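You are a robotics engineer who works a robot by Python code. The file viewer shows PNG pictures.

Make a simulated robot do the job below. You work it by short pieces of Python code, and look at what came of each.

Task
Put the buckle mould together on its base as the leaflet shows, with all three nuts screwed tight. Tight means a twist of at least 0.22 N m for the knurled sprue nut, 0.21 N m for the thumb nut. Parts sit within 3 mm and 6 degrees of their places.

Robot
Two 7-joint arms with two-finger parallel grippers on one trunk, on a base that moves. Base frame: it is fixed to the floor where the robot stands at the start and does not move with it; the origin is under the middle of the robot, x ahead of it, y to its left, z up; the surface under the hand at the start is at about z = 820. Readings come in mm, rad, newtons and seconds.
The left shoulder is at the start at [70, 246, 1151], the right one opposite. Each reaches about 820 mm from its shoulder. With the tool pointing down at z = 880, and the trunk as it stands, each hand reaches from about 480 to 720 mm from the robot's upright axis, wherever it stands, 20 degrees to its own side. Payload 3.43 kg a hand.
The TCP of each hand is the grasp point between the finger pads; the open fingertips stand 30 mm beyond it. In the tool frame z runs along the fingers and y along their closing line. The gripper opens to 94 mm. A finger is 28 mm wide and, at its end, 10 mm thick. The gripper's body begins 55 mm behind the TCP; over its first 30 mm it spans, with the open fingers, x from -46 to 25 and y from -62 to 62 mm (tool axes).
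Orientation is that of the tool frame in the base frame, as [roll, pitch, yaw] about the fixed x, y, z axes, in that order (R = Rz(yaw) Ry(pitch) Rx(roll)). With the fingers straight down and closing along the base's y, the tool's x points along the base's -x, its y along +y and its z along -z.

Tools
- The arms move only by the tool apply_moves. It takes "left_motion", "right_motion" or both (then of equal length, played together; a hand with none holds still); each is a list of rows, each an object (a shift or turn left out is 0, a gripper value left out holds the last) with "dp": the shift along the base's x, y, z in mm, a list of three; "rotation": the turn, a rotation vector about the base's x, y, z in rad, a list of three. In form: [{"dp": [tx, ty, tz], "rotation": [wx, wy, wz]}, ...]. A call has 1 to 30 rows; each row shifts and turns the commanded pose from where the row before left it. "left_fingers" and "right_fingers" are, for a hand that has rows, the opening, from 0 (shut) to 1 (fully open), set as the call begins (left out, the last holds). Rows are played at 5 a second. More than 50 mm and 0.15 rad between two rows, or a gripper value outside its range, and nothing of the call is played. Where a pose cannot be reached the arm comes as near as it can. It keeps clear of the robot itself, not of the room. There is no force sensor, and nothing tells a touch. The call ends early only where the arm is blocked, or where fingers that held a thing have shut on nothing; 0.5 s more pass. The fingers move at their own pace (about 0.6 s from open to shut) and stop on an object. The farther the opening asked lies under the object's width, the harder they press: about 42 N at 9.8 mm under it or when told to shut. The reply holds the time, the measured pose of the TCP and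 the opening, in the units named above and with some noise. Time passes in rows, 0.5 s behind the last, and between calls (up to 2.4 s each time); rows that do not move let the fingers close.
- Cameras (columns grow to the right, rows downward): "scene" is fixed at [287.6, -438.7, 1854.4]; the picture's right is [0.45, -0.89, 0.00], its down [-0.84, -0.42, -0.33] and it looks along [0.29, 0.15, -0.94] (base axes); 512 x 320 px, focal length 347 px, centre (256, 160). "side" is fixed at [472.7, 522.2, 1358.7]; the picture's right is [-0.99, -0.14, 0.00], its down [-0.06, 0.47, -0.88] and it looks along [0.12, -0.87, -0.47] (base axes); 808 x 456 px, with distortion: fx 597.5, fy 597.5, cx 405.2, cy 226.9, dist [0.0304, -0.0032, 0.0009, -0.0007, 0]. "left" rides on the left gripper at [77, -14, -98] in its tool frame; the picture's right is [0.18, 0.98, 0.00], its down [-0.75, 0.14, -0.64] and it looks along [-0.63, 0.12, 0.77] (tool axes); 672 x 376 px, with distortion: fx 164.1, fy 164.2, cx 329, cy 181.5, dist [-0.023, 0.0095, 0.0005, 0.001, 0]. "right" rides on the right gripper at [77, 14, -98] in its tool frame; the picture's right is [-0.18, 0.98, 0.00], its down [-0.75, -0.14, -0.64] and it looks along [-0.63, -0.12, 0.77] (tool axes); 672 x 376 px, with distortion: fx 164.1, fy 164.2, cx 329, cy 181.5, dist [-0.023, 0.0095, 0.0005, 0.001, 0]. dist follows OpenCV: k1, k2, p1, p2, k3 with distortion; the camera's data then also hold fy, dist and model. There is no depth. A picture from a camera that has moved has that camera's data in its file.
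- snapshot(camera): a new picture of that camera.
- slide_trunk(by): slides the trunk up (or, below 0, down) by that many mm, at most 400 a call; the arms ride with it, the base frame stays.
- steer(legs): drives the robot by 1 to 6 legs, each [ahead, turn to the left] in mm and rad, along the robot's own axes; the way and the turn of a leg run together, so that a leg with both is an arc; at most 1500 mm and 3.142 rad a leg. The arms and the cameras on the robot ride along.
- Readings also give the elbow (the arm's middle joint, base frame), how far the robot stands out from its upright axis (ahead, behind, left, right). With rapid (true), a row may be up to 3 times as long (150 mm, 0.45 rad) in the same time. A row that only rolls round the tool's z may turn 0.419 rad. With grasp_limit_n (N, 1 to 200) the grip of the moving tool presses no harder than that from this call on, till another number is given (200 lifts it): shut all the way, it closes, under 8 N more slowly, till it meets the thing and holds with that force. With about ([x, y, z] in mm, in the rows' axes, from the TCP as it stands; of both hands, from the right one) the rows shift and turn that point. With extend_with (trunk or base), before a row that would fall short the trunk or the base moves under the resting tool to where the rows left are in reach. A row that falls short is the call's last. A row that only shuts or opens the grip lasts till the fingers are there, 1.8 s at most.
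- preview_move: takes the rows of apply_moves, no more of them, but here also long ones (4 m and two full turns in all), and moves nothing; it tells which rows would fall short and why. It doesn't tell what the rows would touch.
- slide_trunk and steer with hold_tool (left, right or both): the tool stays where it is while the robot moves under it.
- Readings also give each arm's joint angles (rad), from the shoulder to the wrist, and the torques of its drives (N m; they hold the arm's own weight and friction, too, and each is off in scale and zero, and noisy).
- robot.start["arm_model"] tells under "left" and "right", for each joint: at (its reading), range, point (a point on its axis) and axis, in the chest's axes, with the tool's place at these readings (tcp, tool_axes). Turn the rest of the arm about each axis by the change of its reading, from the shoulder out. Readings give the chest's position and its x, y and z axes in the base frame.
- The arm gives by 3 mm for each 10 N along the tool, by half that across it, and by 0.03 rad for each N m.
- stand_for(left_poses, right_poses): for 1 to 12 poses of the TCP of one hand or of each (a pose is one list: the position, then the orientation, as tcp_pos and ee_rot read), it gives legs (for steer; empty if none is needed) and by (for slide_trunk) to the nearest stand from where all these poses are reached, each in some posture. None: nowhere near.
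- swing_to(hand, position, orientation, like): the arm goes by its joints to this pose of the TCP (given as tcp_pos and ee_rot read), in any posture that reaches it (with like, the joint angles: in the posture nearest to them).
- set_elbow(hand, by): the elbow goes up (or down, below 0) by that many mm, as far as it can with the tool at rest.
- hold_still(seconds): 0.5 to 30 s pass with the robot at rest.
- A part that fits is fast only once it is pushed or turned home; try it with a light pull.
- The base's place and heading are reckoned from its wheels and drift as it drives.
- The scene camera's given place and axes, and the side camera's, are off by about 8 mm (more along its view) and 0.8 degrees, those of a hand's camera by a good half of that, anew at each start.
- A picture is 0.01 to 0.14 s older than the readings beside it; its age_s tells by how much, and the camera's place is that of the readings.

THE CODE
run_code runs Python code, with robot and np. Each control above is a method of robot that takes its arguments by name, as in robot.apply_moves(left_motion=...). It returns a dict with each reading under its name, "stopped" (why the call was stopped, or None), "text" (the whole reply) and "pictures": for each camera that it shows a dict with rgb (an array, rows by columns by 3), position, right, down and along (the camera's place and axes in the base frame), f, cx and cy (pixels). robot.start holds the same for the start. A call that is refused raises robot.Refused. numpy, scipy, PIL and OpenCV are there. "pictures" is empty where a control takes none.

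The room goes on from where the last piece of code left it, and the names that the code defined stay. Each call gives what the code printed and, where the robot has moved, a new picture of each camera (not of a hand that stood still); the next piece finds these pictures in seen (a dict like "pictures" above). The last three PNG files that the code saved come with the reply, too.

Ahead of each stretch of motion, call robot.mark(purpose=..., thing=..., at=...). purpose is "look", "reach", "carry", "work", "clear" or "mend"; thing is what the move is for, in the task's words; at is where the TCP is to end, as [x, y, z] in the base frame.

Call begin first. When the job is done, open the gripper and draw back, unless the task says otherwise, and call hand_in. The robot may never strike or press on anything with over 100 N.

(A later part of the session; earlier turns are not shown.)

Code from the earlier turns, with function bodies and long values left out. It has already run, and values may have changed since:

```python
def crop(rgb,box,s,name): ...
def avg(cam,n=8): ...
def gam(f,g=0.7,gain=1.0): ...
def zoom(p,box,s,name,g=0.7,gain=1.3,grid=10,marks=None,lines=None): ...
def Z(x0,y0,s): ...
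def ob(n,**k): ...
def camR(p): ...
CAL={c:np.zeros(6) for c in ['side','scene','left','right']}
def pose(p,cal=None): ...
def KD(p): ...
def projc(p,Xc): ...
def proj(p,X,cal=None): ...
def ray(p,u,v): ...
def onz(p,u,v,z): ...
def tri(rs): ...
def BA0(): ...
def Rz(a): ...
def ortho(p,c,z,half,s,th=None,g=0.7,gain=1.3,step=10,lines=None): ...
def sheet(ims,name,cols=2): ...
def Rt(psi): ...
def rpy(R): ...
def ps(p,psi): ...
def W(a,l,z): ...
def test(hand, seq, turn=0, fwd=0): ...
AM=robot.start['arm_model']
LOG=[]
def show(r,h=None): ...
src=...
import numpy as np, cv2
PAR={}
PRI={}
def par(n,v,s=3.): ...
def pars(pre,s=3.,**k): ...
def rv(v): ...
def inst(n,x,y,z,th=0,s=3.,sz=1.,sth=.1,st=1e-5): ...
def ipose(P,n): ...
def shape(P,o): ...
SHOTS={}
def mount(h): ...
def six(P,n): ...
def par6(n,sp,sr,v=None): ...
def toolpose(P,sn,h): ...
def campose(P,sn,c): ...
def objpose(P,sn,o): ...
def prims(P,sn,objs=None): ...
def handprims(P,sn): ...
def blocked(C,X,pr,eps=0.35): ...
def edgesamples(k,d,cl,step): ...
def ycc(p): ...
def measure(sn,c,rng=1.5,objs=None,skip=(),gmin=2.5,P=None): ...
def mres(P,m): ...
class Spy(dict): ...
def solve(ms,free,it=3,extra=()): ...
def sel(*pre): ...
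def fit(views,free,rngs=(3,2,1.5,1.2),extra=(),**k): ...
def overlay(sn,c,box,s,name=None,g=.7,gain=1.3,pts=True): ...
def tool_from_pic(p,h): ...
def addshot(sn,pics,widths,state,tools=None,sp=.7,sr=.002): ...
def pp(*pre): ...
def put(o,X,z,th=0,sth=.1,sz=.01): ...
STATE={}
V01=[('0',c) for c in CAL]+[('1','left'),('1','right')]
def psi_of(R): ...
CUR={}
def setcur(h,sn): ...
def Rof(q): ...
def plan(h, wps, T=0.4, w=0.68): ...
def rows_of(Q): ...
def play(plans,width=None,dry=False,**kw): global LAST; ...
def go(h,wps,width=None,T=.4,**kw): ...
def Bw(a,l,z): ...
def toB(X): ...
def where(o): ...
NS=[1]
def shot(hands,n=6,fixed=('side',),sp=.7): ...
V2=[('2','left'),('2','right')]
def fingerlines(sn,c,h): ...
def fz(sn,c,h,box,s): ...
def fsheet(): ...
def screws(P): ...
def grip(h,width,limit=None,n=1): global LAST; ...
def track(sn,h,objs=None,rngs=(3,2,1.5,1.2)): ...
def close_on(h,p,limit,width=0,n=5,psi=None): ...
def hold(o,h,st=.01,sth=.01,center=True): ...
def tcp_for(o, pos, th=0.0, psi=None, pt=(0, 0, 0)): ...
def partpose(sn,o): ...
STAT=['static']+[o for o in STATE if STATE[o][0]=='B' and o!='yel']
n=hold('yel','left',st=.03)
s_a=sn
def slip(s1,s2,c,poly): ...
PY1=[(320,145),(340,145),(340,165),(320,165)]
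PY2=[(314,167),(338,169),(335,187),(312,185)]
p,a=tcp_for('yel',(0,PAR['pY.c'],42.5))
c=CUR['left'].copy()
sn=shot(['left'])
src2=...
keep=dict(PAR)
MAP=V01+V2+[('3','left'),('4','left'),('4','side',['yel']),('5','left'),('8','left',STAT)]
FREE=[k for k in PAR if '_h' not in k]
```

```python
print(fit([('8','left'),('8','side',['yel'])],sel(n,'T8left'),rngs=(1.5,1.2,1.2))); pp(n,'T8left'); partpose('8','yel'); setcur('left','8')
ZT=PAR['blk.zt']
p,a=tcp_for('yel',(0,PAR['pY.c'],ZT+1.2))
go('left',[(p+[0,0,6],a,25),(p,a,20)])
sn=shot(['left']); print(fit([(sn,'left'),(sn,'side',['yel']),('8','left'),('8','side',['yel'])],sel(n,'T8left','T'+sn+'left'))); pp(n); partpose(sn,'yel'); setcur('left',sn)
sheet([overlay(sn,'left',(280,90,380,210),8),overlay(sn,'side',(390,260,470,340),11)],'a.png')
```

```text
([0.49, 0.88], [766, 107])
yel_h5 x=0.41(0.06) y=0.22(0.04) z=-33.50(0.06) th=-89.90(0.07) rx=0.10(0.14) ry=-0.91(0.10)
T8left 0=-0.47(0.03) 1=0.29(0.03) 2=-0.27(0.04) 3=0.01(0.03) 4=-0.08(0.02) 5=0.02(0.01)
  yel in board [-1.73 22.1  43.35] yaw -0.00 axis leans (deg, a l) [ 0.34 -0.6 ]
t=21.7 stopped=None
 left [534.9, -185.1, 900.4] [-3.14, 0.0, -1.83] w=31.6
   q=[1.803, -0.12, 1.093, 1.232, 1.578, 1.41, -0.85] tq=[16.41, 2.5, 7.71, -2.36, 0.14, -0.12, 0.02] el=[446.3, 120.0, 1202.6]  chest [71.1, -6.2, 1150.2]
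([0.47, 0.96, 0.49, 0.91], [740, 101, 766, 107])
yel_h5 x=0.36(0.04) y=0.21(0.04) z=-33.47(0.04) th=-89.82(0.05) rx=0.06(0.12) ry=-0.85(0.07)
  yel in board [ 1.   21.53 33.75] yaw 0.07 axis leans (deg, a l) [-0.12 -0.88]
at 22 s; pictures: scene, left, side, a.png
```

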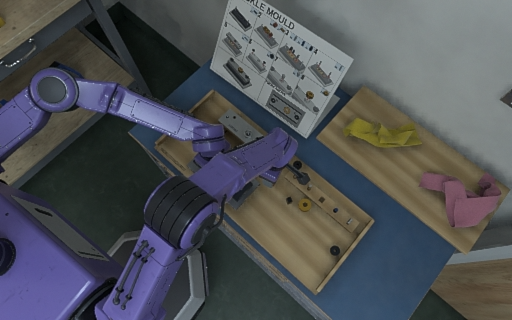

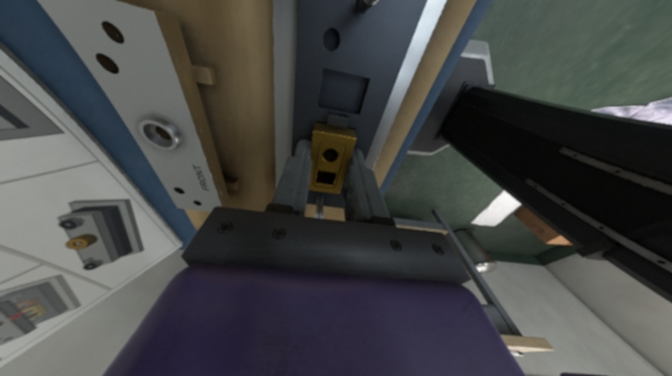

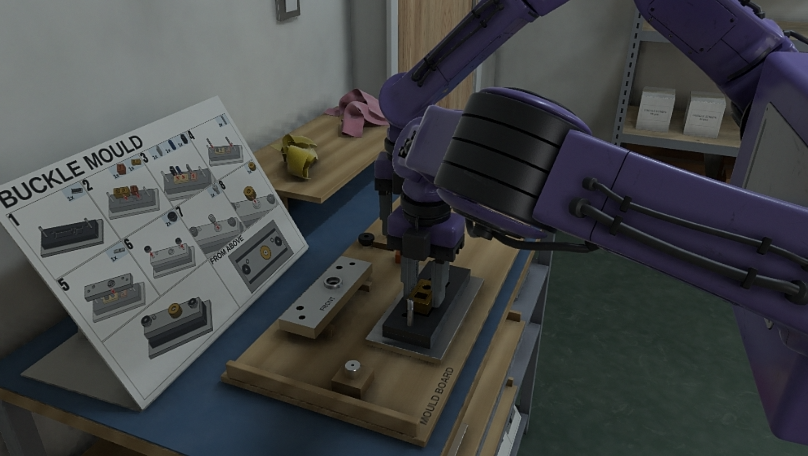

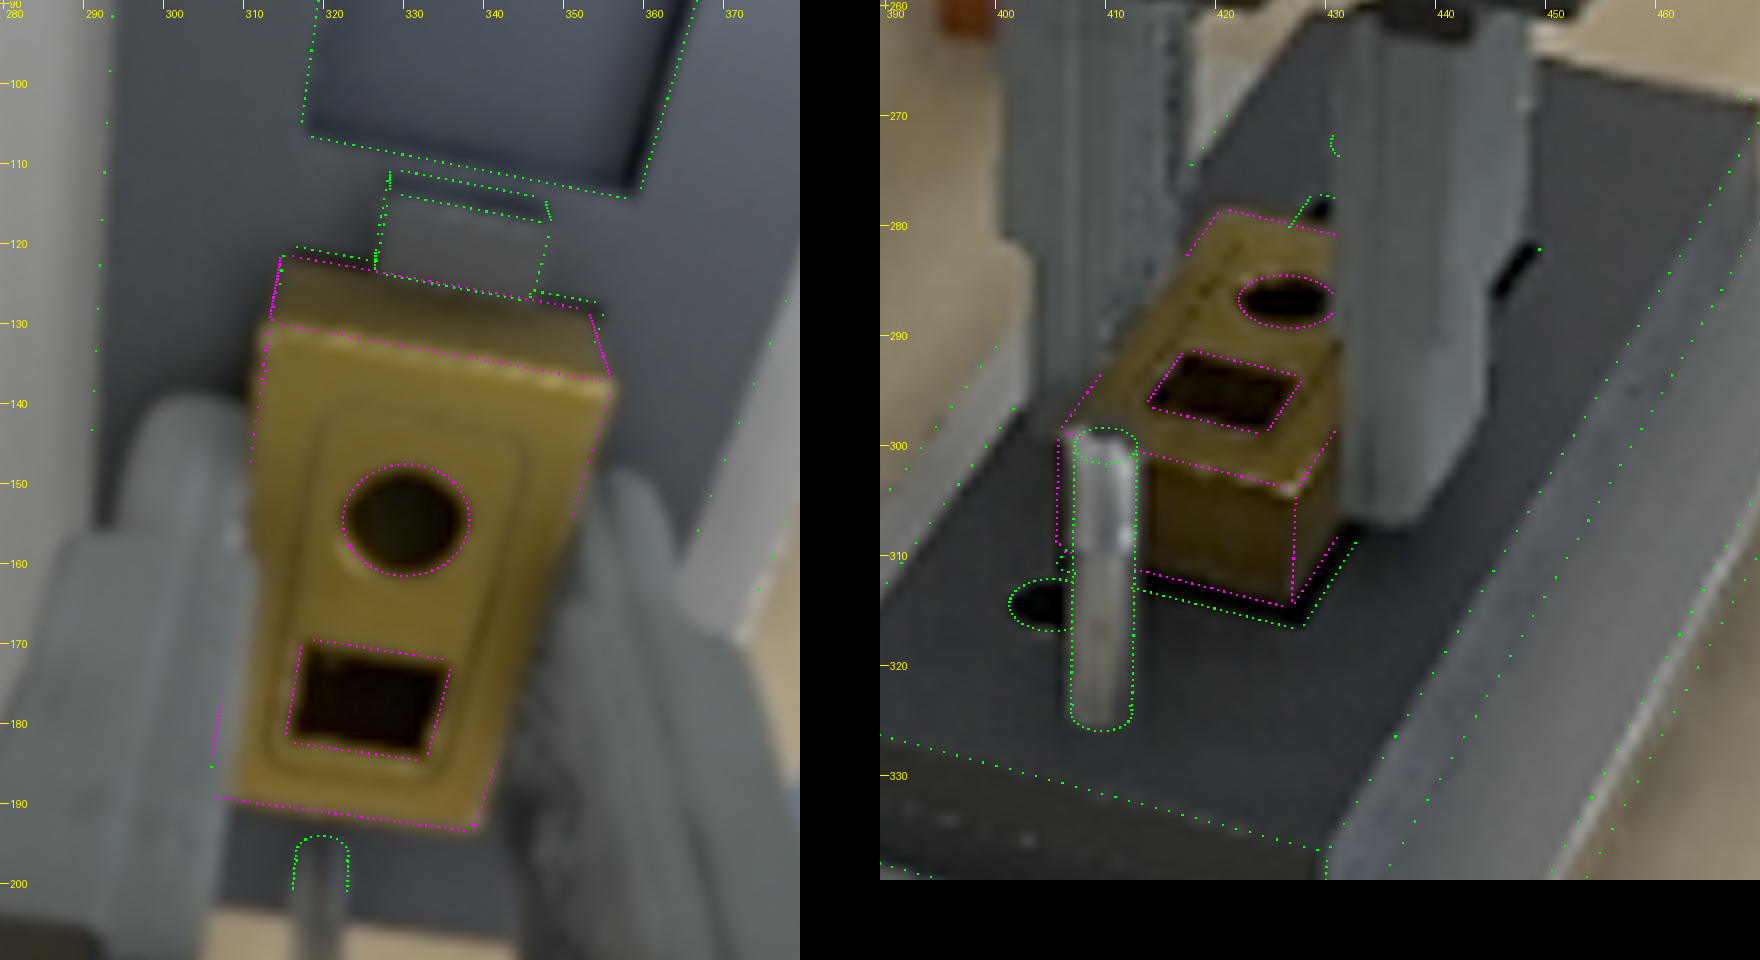

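```python
p,a=tcp_for('yel',(0.1,PAR['pY.c'],ZT-3.3)); c=CUR['left']
go('left',[([p[0],p[1],c[2]-.5],None,5),(p,None,10)])
sn=shot(['left']); print(fit([(sn,'left'),(sn,'side',['yel'])],sel(n,'T'+sn+'left'))); pp(n); partpose(sn,'yel'); setcur('left',sn)
sheet([overlay(sn,'left',(280,90,380,210),8),overlay(sn,'side',(390,260,470,340),11)],'a.png')
```

```text
t=23.1 stopped=None
 left [532.1, -185.3, 898.5] [-3.137, -0.004, -1.831] w=31.6
   q=[1.796, -0.119, 1.093, 1.236, 1.574, 1.4, -0.843] tq=[14.25, 2.68, 5.45, -3.13, 0.02, -0.17, 0.07] el=[448.1, 120.0, 1201.0]  chest [70.7, -5.7, 1150.8]
([0.49, 0.97], [706, 85])
yel_h5 x=0.27(0.06) y=0.29(0.05) z=-33.44(0.06) th=-89.79(0.07) rx=0.22(0.15) ry=-0.69(0.10)
  yel in board [-0.66 21.16 30.87] yaw 0.13 axis leans (deg, a l) [-0.1  -0.49]
at 23 s; pictures: scene, side, a.png
```

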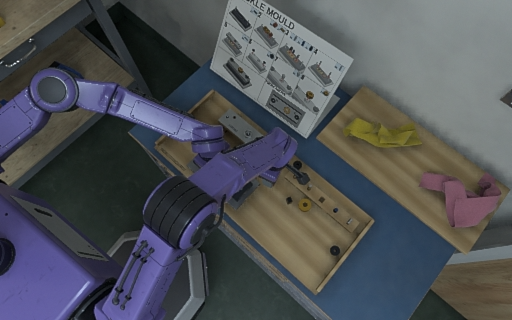

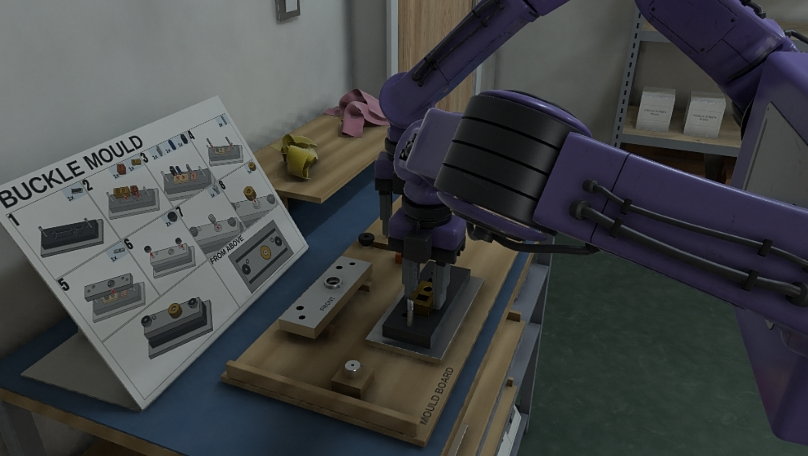

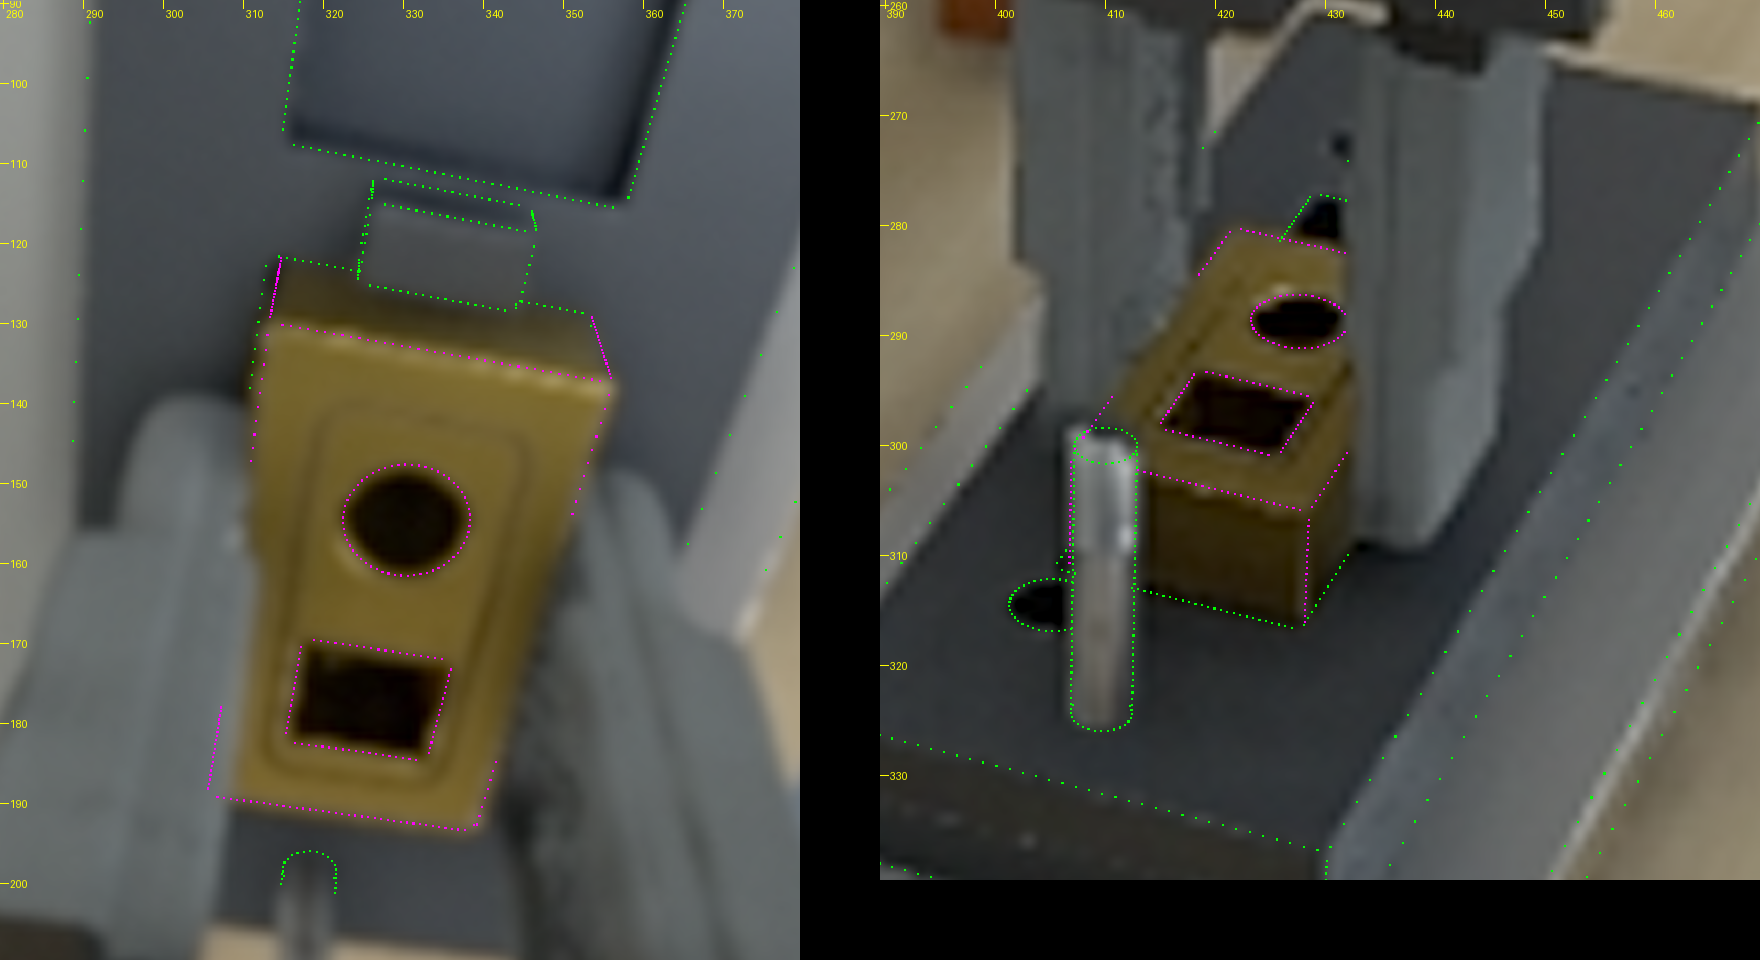

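```python
def nudge(h,d,dpsi=0.,n=2,hold=1,width=None,**kw):
    q=CUR[h].copy(); dd=np.r_[Rz(PAR['B.th'])@np.array(d,float),dpsi,0,0]
    return play({h:np.array([q+dd*k/n for k in range(n+1)]+[q+dd]*hold)},None if width is None else {h:width},**kw)
def lookL(o='yel'):
    global sn
    n=STATE[o][1]; sn=shot(['left']); print(fit([(sn,'left'),(sn,'side',[o])],sel(n,'T'+sn+'left'))); pp(n); partpose(sn,o); setcur('left',sn); print(' tcp',toB(CUR['left'][:3]))
    sheet([overlay(sn,'left',(280,90,380,210),8),overlay(sn,'side',(390,260,470,340),11)],'a.png')
nudge('left',(0.55,0.7,0)); lookL()
```

```text
t=23.7 stopped=None
 left [532.2, -185.2, 898.5] [-3.137, -0.006, -1.831] w=31.6
   q=[1.796, -0.117, 1.094, 1.236, 1.574, 1.398, -0.845] tq=[14.83, 2.76, 5.12, -3.13, -0.18, 0.0, 0.03] el=[448.1, 120.0, 1201.0]  chest [70.6, -5.7, 1150.7]
([0.47, 0.89], [700, 84])
yel_h5 x=0.28(0.06) y=0.30(0.05) z=-33.46(0.06) th=-89.86(0.07) rx=0.22(0.15) ry=-0.63(0.10)
  yel in board [-0.59 21.19 30.7 ] yaw -0.04 axis leans (deg, a l) [-0.11 -0.26]
 tcp [-0.47 21.13 64.16]
at 24 s; pictures: scene, side, a.png
```

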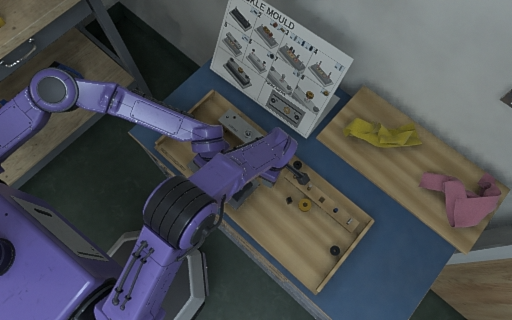

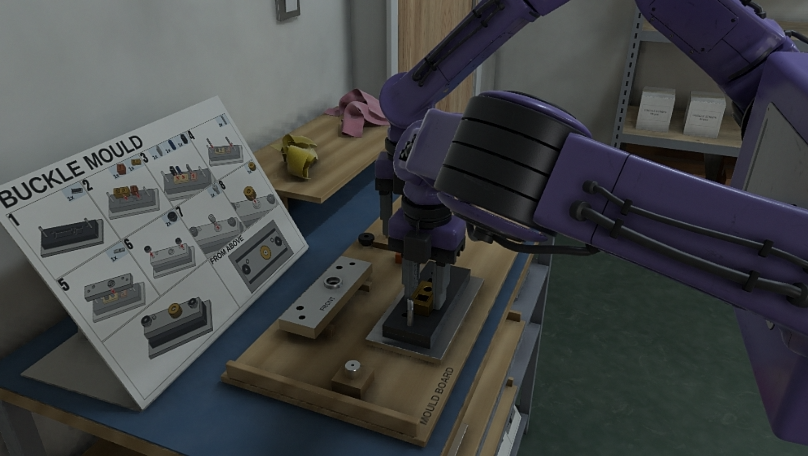

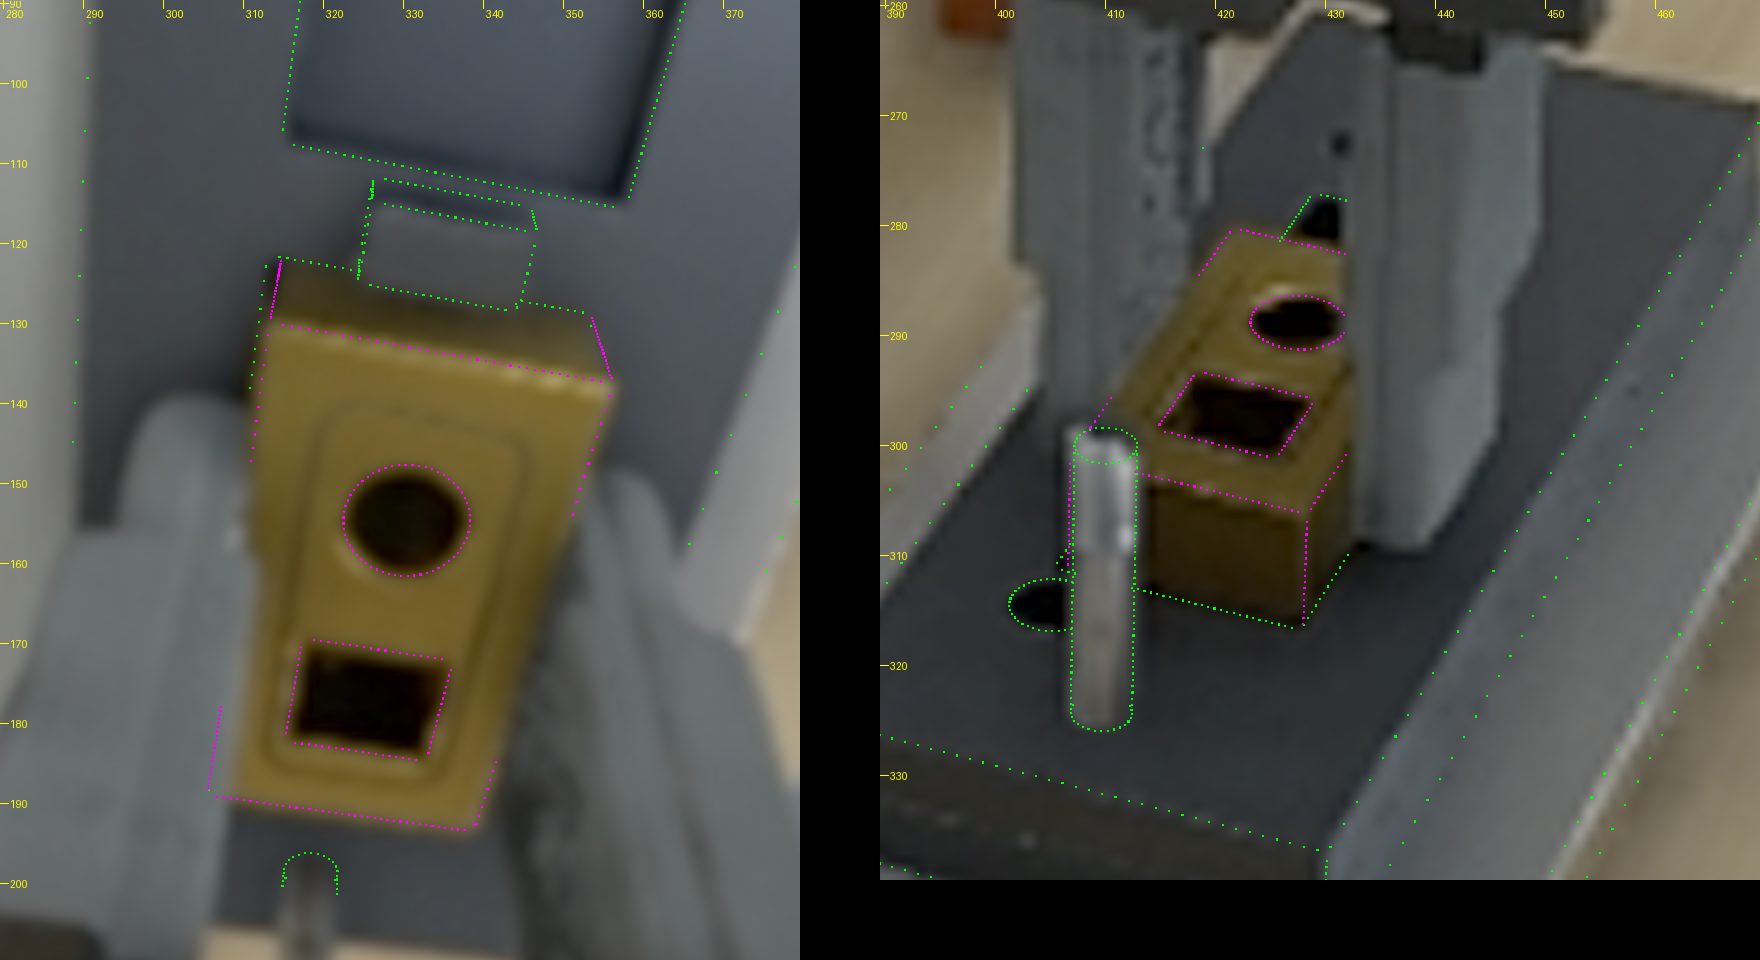

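```python
def release(o,pos,th=0,st=.05,s=1.,sz=4.,sth=.02):
    n=o+'_r%d'%NS[0]; inst(n,*pos,th,s=s,sz=sz,sth=sth,st=st); STATE[o]=('B',n); return n
s11=sn
grip('left',39)
n=release('yel',(0,PAR['pY.c'],ZT-9))
sn=shot(['left']); track(sn,'left',STAT)
sheet([overlay(sn,'left',(280,90,380,210),8),overlay(sn,'side',(390,260,470,340),11)],'a.png')
sheet([fz(s,'side','left',(395,270,460,325),12) for s in (s11,sn)],'b.png')
```

```text
t=24.3 stopped=None
 left [534.4, -183.8, 894.2] [3.137, 0.002, -1.832] w=39.0
   q=[1.791, -0.124, 1.089, 1.225, 1.576, 1.405, -0.855] tq=[16.33, 1.51, 6.73, -2.79, 0.25, 0.03, 0.0] el=[445.9, 119.8, 1196.5]  chest [71.4, -6.2, 1150.1]
track ([0.49], [555])
T12left 0=0.12(0.03) 1=0.97(0.03) 2=0.41(0.05) 3=-0.00(0.03) 4=-0.06(0.02) 5=-0.03(0.01)
 off from aim [ 1.63 -0.04 -2.54] deg [-0.05  0.4   0.33]  in board [ 1.11 21.51 61.62] psi 89.75697236867465 tilt [-0.04  0.11]
at 24 s; pictures: scene, left, side, a.png, b.png
```

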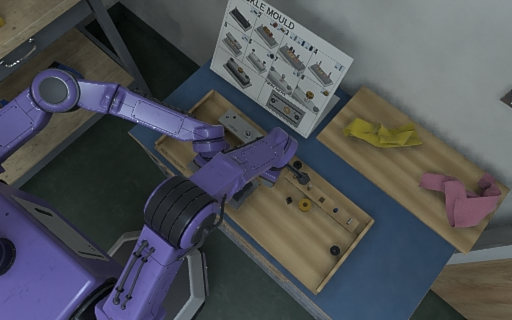

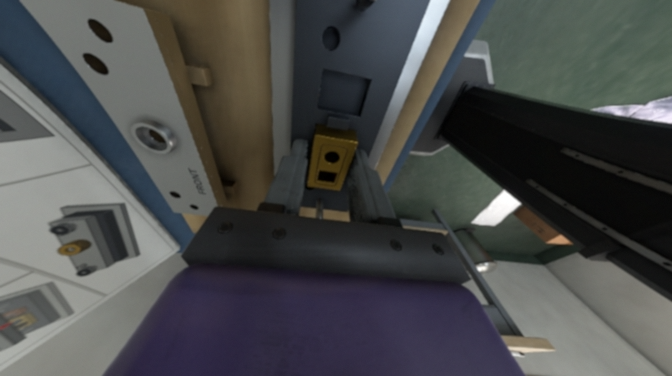

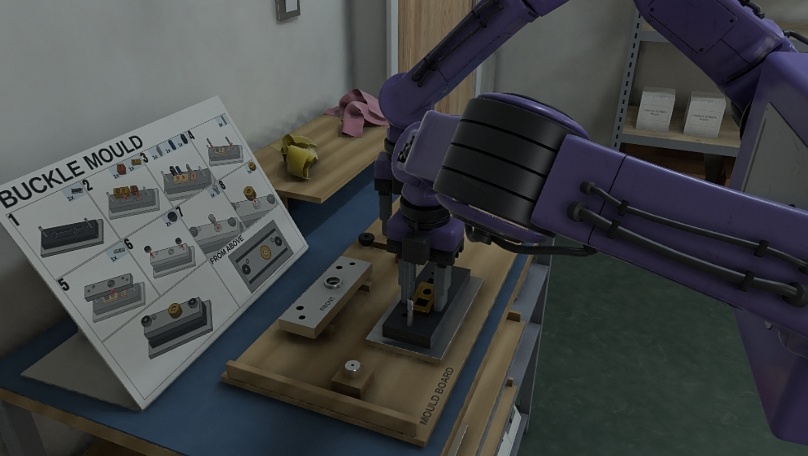

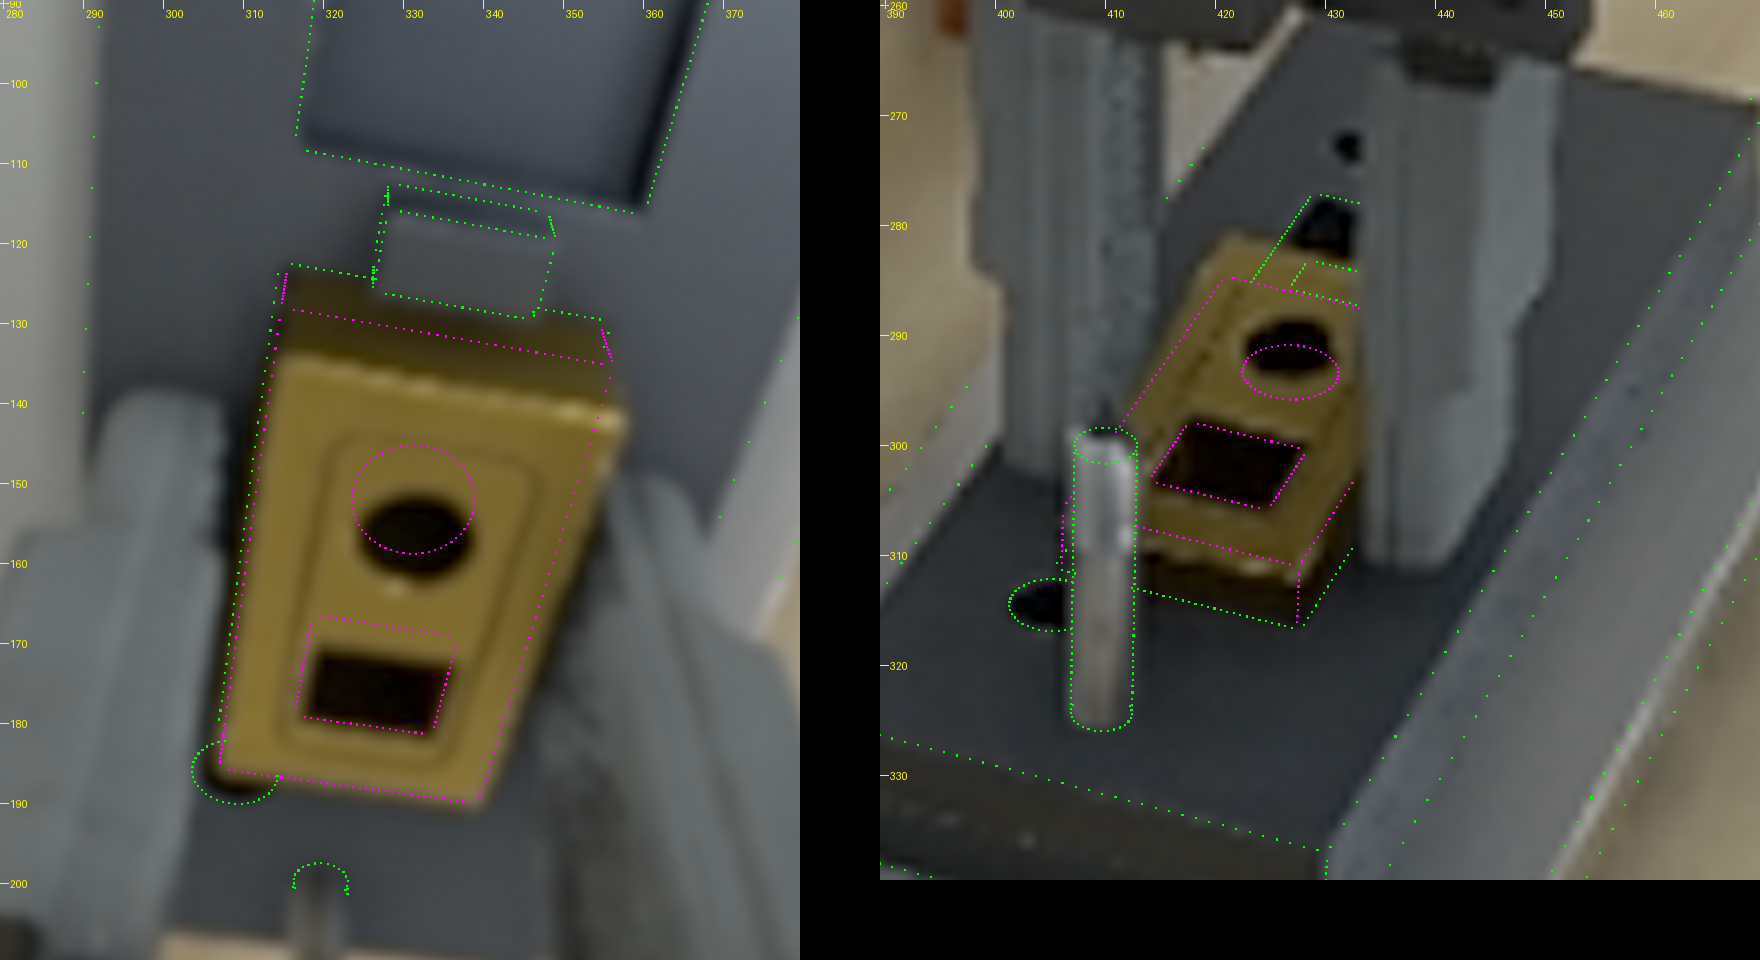

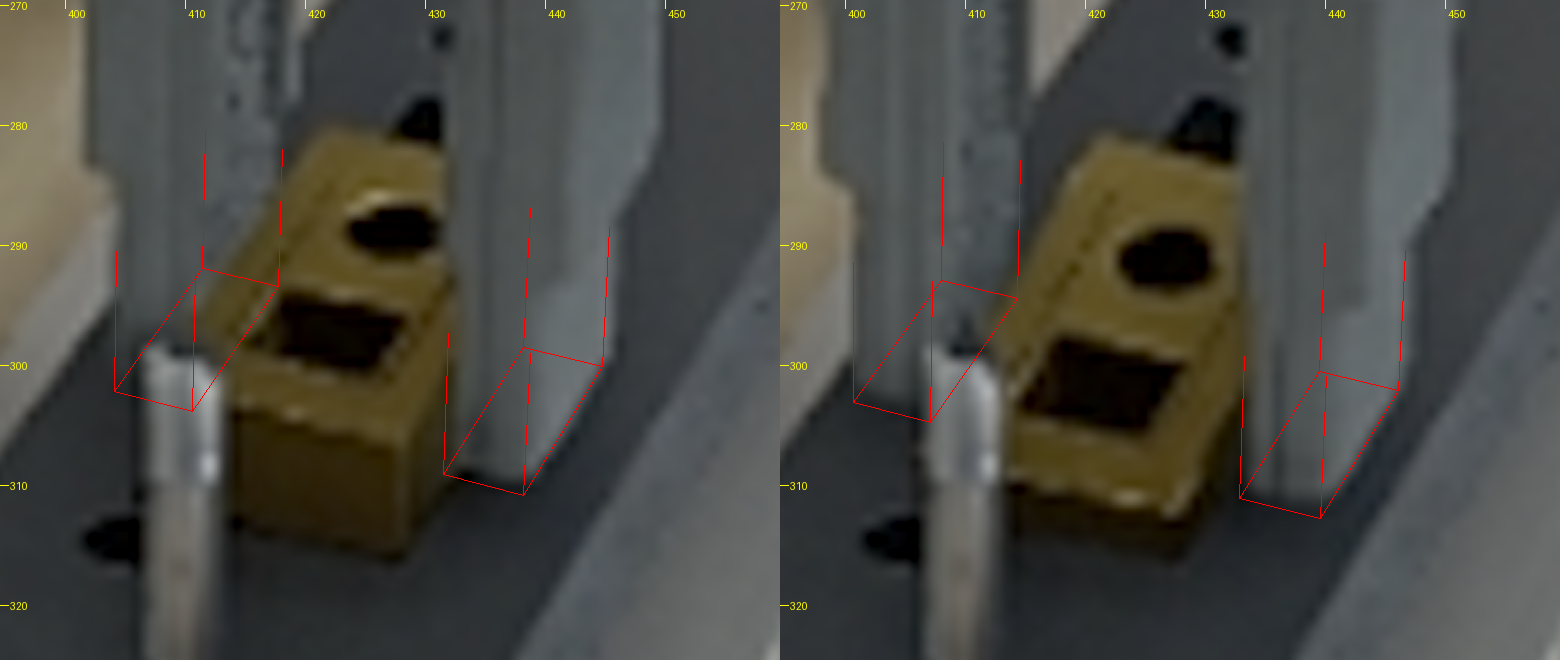

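```python
PAR[n+'.rx']=-.14; PAR[n+'.z']=26.3; PRI[n+'.rx']=(-.1,.2)
print(fit([(sn,'left',['yel']),(sn,'side',['yel'])],sel(n))); pp(n,'pY','run')
R,t=ipose(PAR,n); print([t+R@np.array([0,b*PAR['yel.l'],z]) for z in(0,9) for b in(1,-1)])
sn2=shot(['left']); track(sn2,'left',STAT)
sheet([overlay(sn2,'left',(280,90,380,210),8),overlay(sn2,'side',(390,260,470,340),11)],'a.png')
sheet([zoom(SHOTS['4']['pics']['side'],(380,330,430,395),14,None),zoom(SHOTS['0']['pics']['side'],(385,235,435,275),18,None)],'b.png')
```

```text
([0.5, 0.9], [213, 92])
yel_r11 x=-0.43(0.07) y=20.55(0.05) z=26.38(0.05) th=-0.34(0.07) rx=-8.46(0.09) ry=-0.02(0.23)
pY c=21.87(0.05) a=16.75(0.03) l=29.70(0.04)
run c=-13.22(0.05) a=7.75(0.07) l=3.82(0.04) h=7.48(0.11)
[array([-0.25, 49.03, 22.14]), array([-0.6 , -7.92, 30.61]), array([-0.26, 50.35, 31.04]), array([-0.6 , -6.6 , 39.52])]
track ([0.48], [555])
T13left 0=0.10(0.03) 1=0.97(0.03) 2=0.40(0.05) 3=-0.00(0.03) 4=-0.06(0.02) 5=-0.03(0.01)
 off from aim [-0.01  0.   -0.01] deg [-0.   -0.   -0.01]  in board [ 1.09 21.51 61.61] psi 89.75451541724205 tilt [-0.04  0.11]
at 24 s; pictures: a.png, b.png
```

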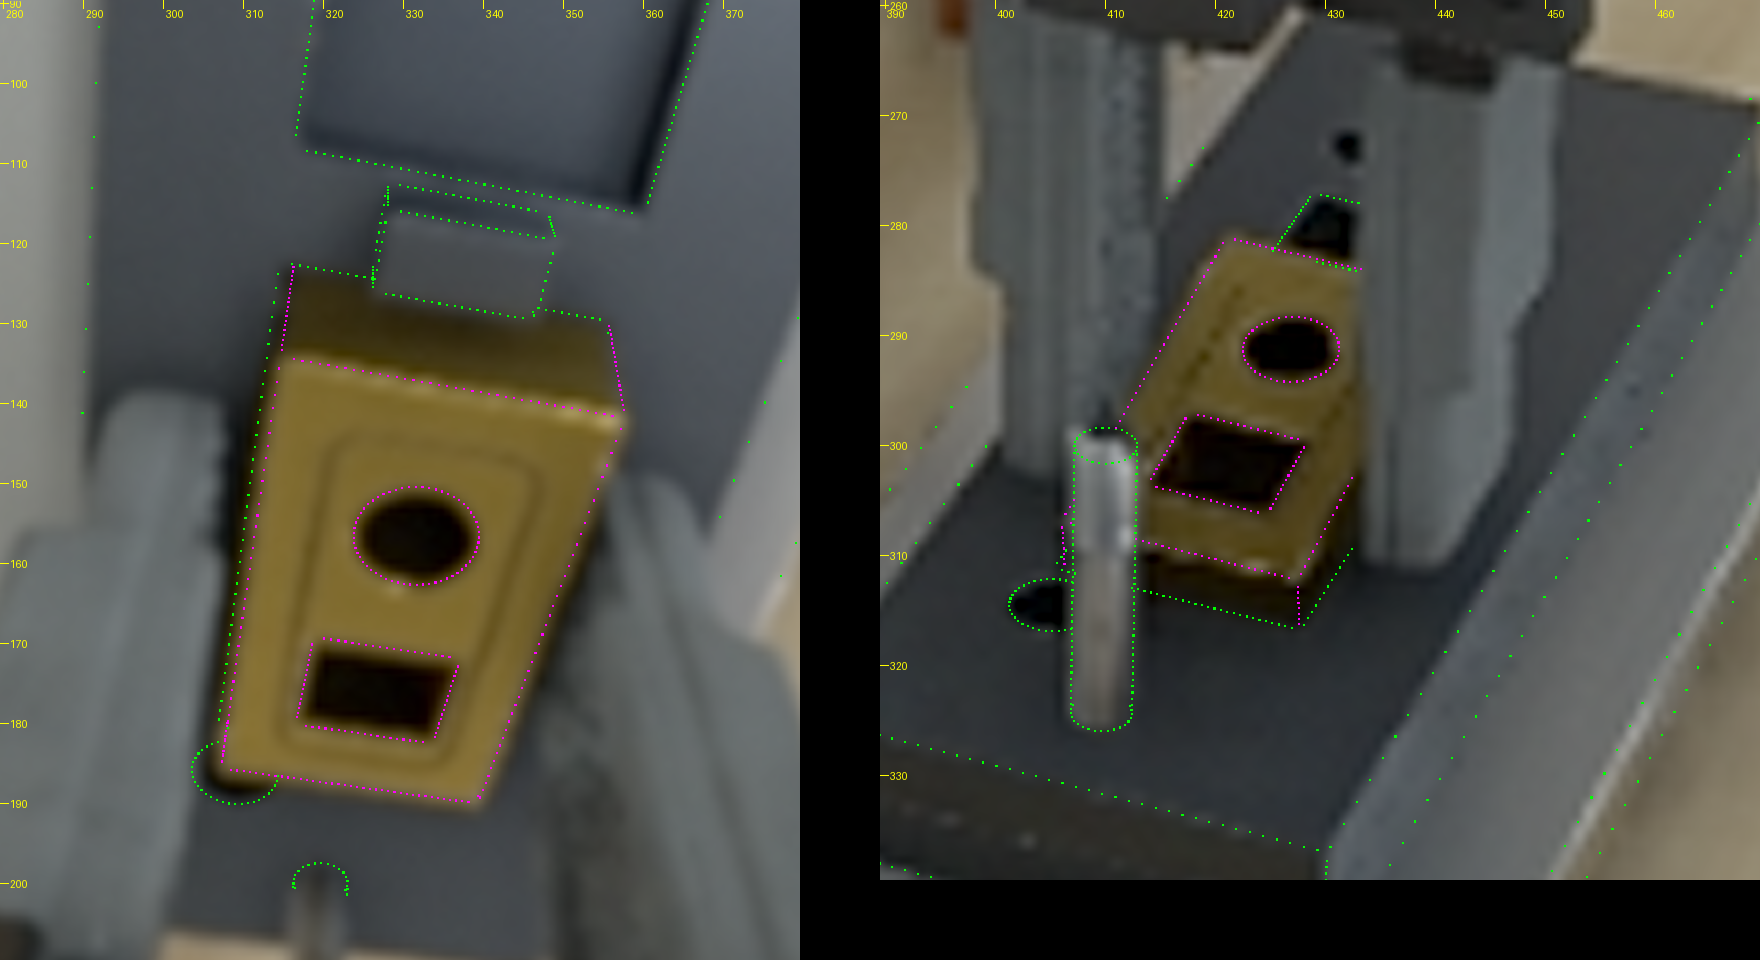

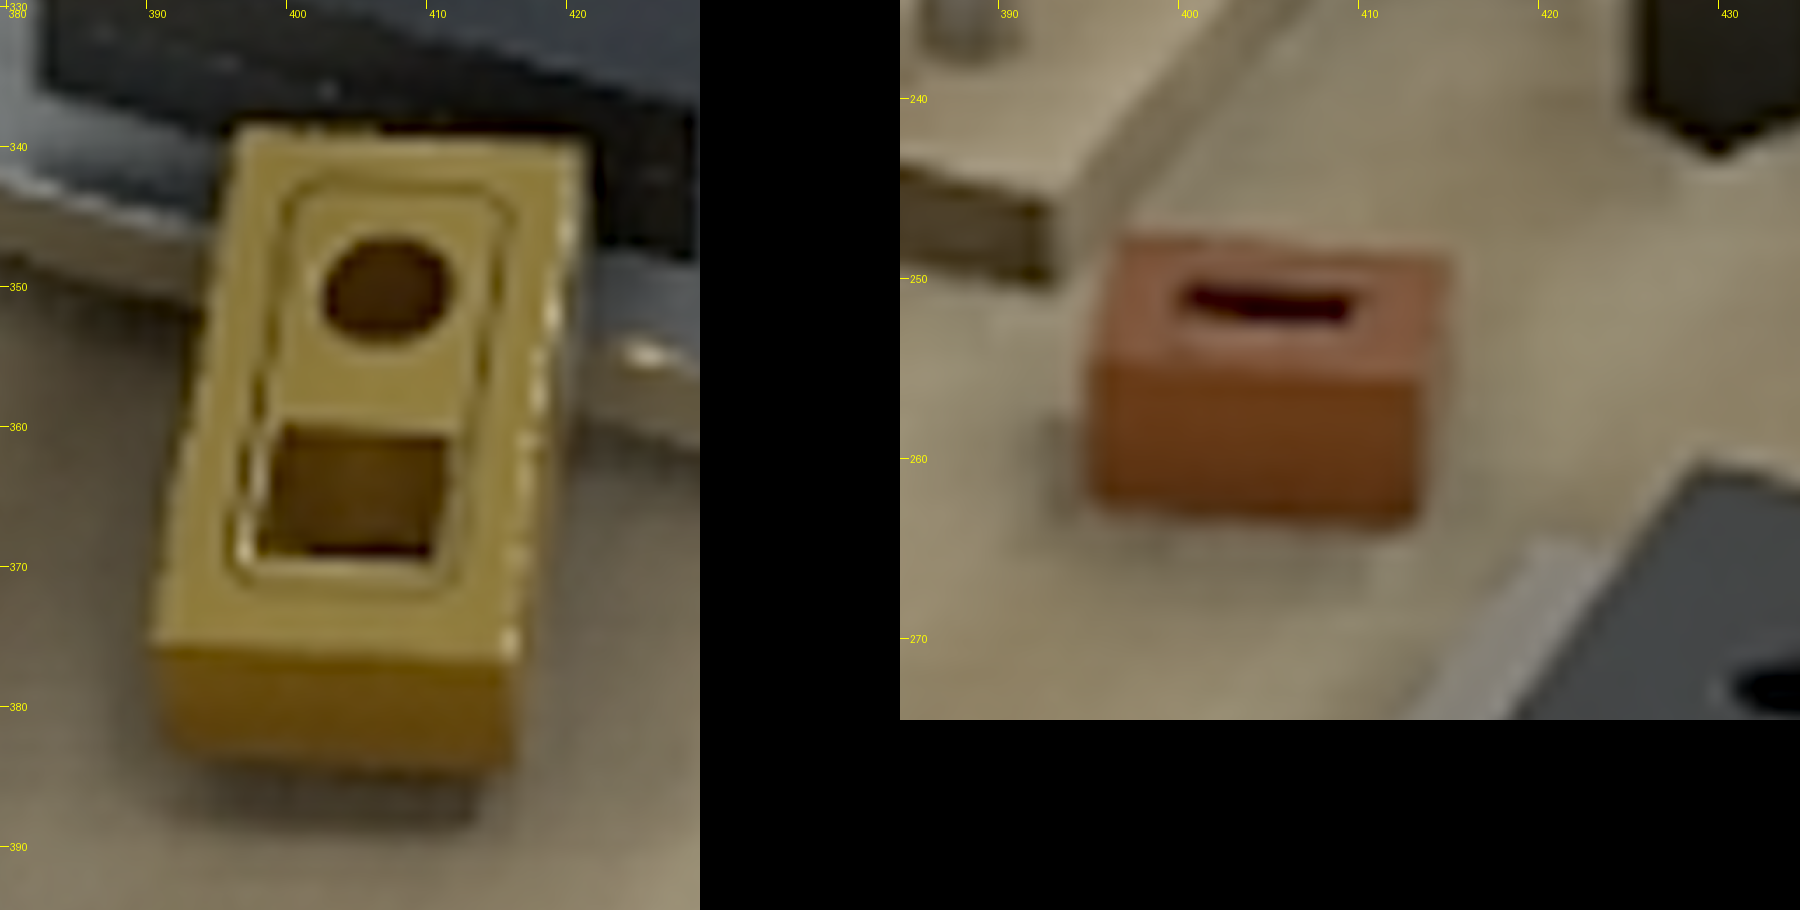

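```python
robot.mark(purpose='work',thing='yellow insert (press it home)',at=list(Bw(0,10,67)))
a=PAR['B.th']+np.pi/2
go('left',[(Bw(0.3,21,74),a,40),(Bw(0,8,84),a,40)])
go('left',[(Bw(0,8,81),a,6),(Bw(0.5,10,64.5),a,14)],width=13)
sn=shot(['left']); track(sn,'left',STAT)
sheet([overlay(sn,'left',(280,90,380,210),8),overlay(sn,'side',(390,260,470,340),11)],'a.png')
```

```text
t=25.9 stopped=None
 left [529.4, -195.3, 916.2] [-3.138, 0.007, -1.823] w=39.0
   q=[1.827, -0.155, 1.112, 1.201, 1.587, 1.454, -0.857] tq=[16.19, 1.6, 6.78, -3.27, 0.16, 0.06, -0.03] el=[440.9, 108.6, 1209.6]  chest [70.9, -6.0, 1150.2]
t=28.4 stopped=None
 left [528.3, -197.0, 910.0] [-3.135, -0.009, -1.822] w=13.1
   q=[1.805, -0.148, 1.112, 1.197, 1.581, 1.431, -0.853] tq=[6.16, 1.29, -1.15, -0.21, -0.44, -0.01, 0.04] el=[443.0, 112.9, 1206.7]  chest [69.0, -4.0, 1151.4]
track ([0.46], [624])
T14left 0=-0.73(0.03) 1=-0.26(0.04) 2=0.40(0.05) 3=0.08(0.03) 4=-0.06(0.02) 5=-0.12(0.01)
 off from aim [-1.6  -0.3  12.86] deg [ 0.36 -0.55 -0.33]  in board [-0.97  9.3  77.36] psi 90.3553220922017 tilt [-0.55 -0.33]
at 28 s; pictures: scene, left, side, a.png
```

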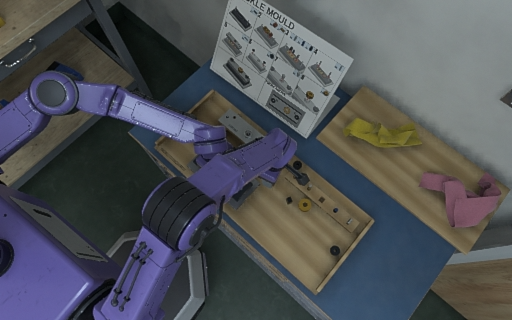

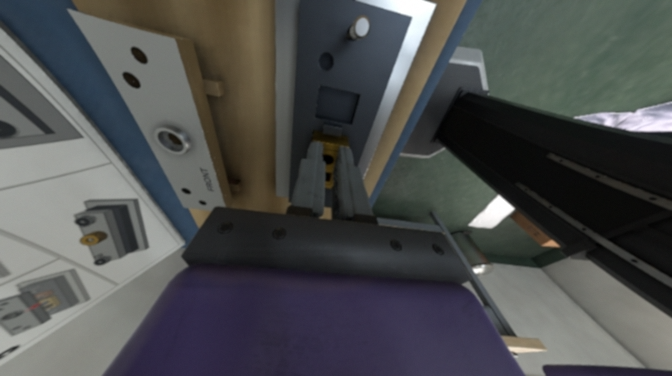

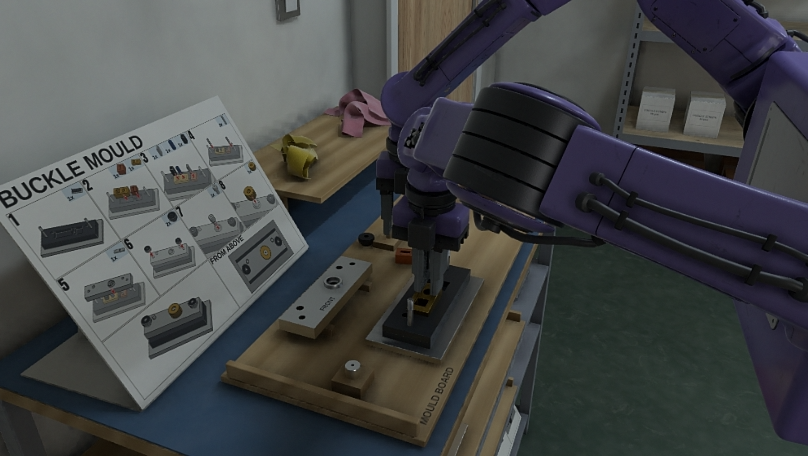

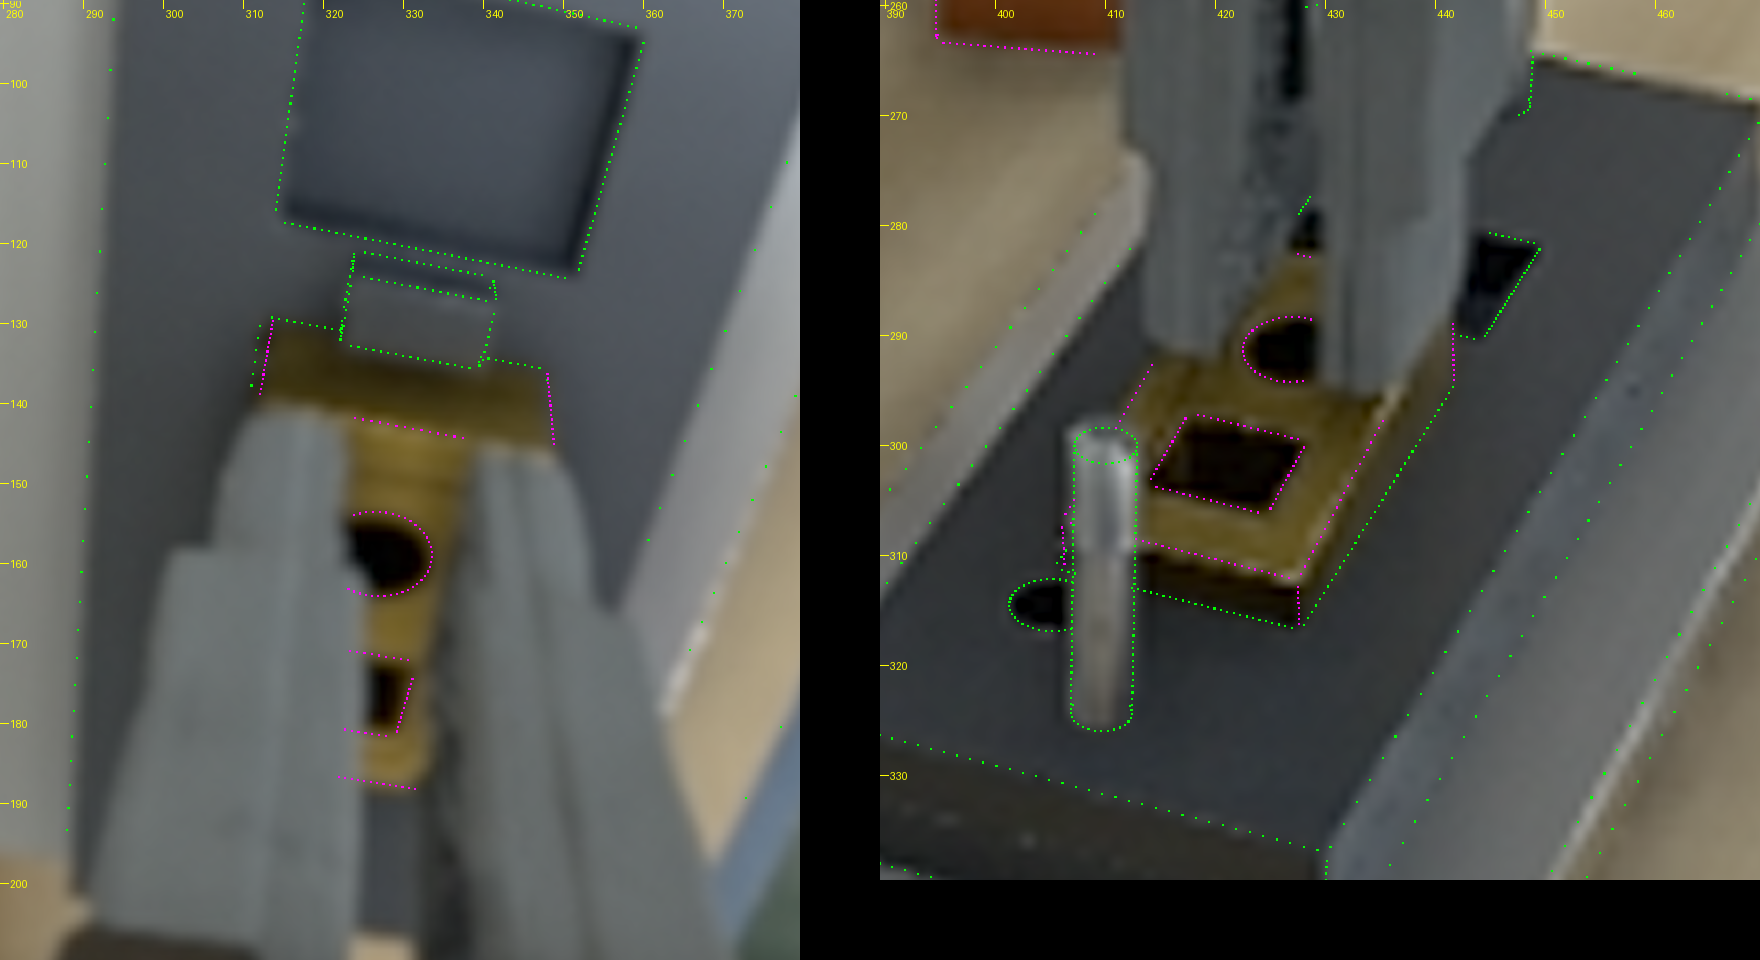

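```python
def fk(h,q,r=None):
    m=AM[h]; R=np.eye(3); t=np.zeros(3); ax=[];pt=[]
    for i in range(7):
        a=np.array(m['axis'][i]); a=a/np.linalg.norm(a); p=np.array(m['point'][i]); ax.append(R@a); pt.append(R@p+t)
        Ri=rv(a*(q[i]-m['at'][i])); t=R@(p-Ri@p)+t; R=R@Ri
    r=r or LOG[-1]; C=np.array(r['chest axes']).T; c=np.array(r['chest position'])
    return C@(R@np.array(m['tcp'])+t)+c,C@R@np.array(m['tool_axes']).T,np.array(ax)@C.T,np.array(pt)@C.T+c
def force(h,r,ref,drop=30):
    p,R,ax,pt=fk(h,r[h+'_joint angles'],r); p=p+R[:,2]*drop
    J=np.cross(ax,(p-pt)/1000); d=np.array(r[h+'_joint torques'])-np.array(ref[h+'_joint torques']); w=1/np.array([.6,.6,.5,.35,.12,.12,.1])
    return -np.linalg.lstsq(J*w[:,None],d*w,rcond=None)[0]@Rz(PAR['B.th'])
ref=LOG[-2]
for l in LOG[-7:]: print(l['time_s'],force('left',l,ref),toB(fk('left',l['left_joint angles'],l)[0]))
nudge('left',(0.3,3.5,7.5),n=4)
print(force('left',LOG[-1],ref))
sn=shot(['left']); track(sn,'left',STAT)
sheet([overlay(sn,'left',(280,90,380,210),8),overlay(sn,'side',(390,260,470,340),11)],'a.png')
```

```text
20.4 [-0.33  0.63  0.35] [-2.23 21.58 75.05]
21.7 [-0.01  0.89 -0.3 ] [ 0.7  21.49 66.05]
23.1 [-1.27  0.06  4.77] [-0.69 21.01 63.71]
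23.7 [-1.34 -1.24  4.17] [ 0.03 21.1  64.16]
24.3 [0.35 0.37 0.28] [ 0.58 21.27 60.36]
25.9 [0. 0. 0.] [-1.51  8.76 82.81]
28.4 [-2.16 -1.78 25.78] [-0.88 10.54 77.46]
t=29.9 stopped=None
 left [531.7, -190.8, 905.9] [-3.139, 0.007, -1.821] w=13.0
   q=[1.806, -0.145, 1.101, 1.208, 1.576, 1.433, -0.85] tq=[15.7, 1.57, 6.6, -3.16, 0.15, -0.02, -0.02] el=[443.5, 116.3, 1204.0]  chest [71.8, -5.3, 1151.1]
[-0.23  0.34  1.19]
track ([0.49], [616])
T15left 0=-0.14(0.03) 1=-0.23(0.03) 2=0.35(0.05) 3=-0.03(0.03) 4=-0.04(0.02) 5=0.04(0.01)
 off from aim [  1.32   1.1  -11.59] deg [-0.02  0.82 -0.08]  in board [ 0.32 14.19 73.27] psi 90.3390441403389 tilt [ 0.27 -0.41]
at 30 s; pictures: scene, left, side, a.png
```

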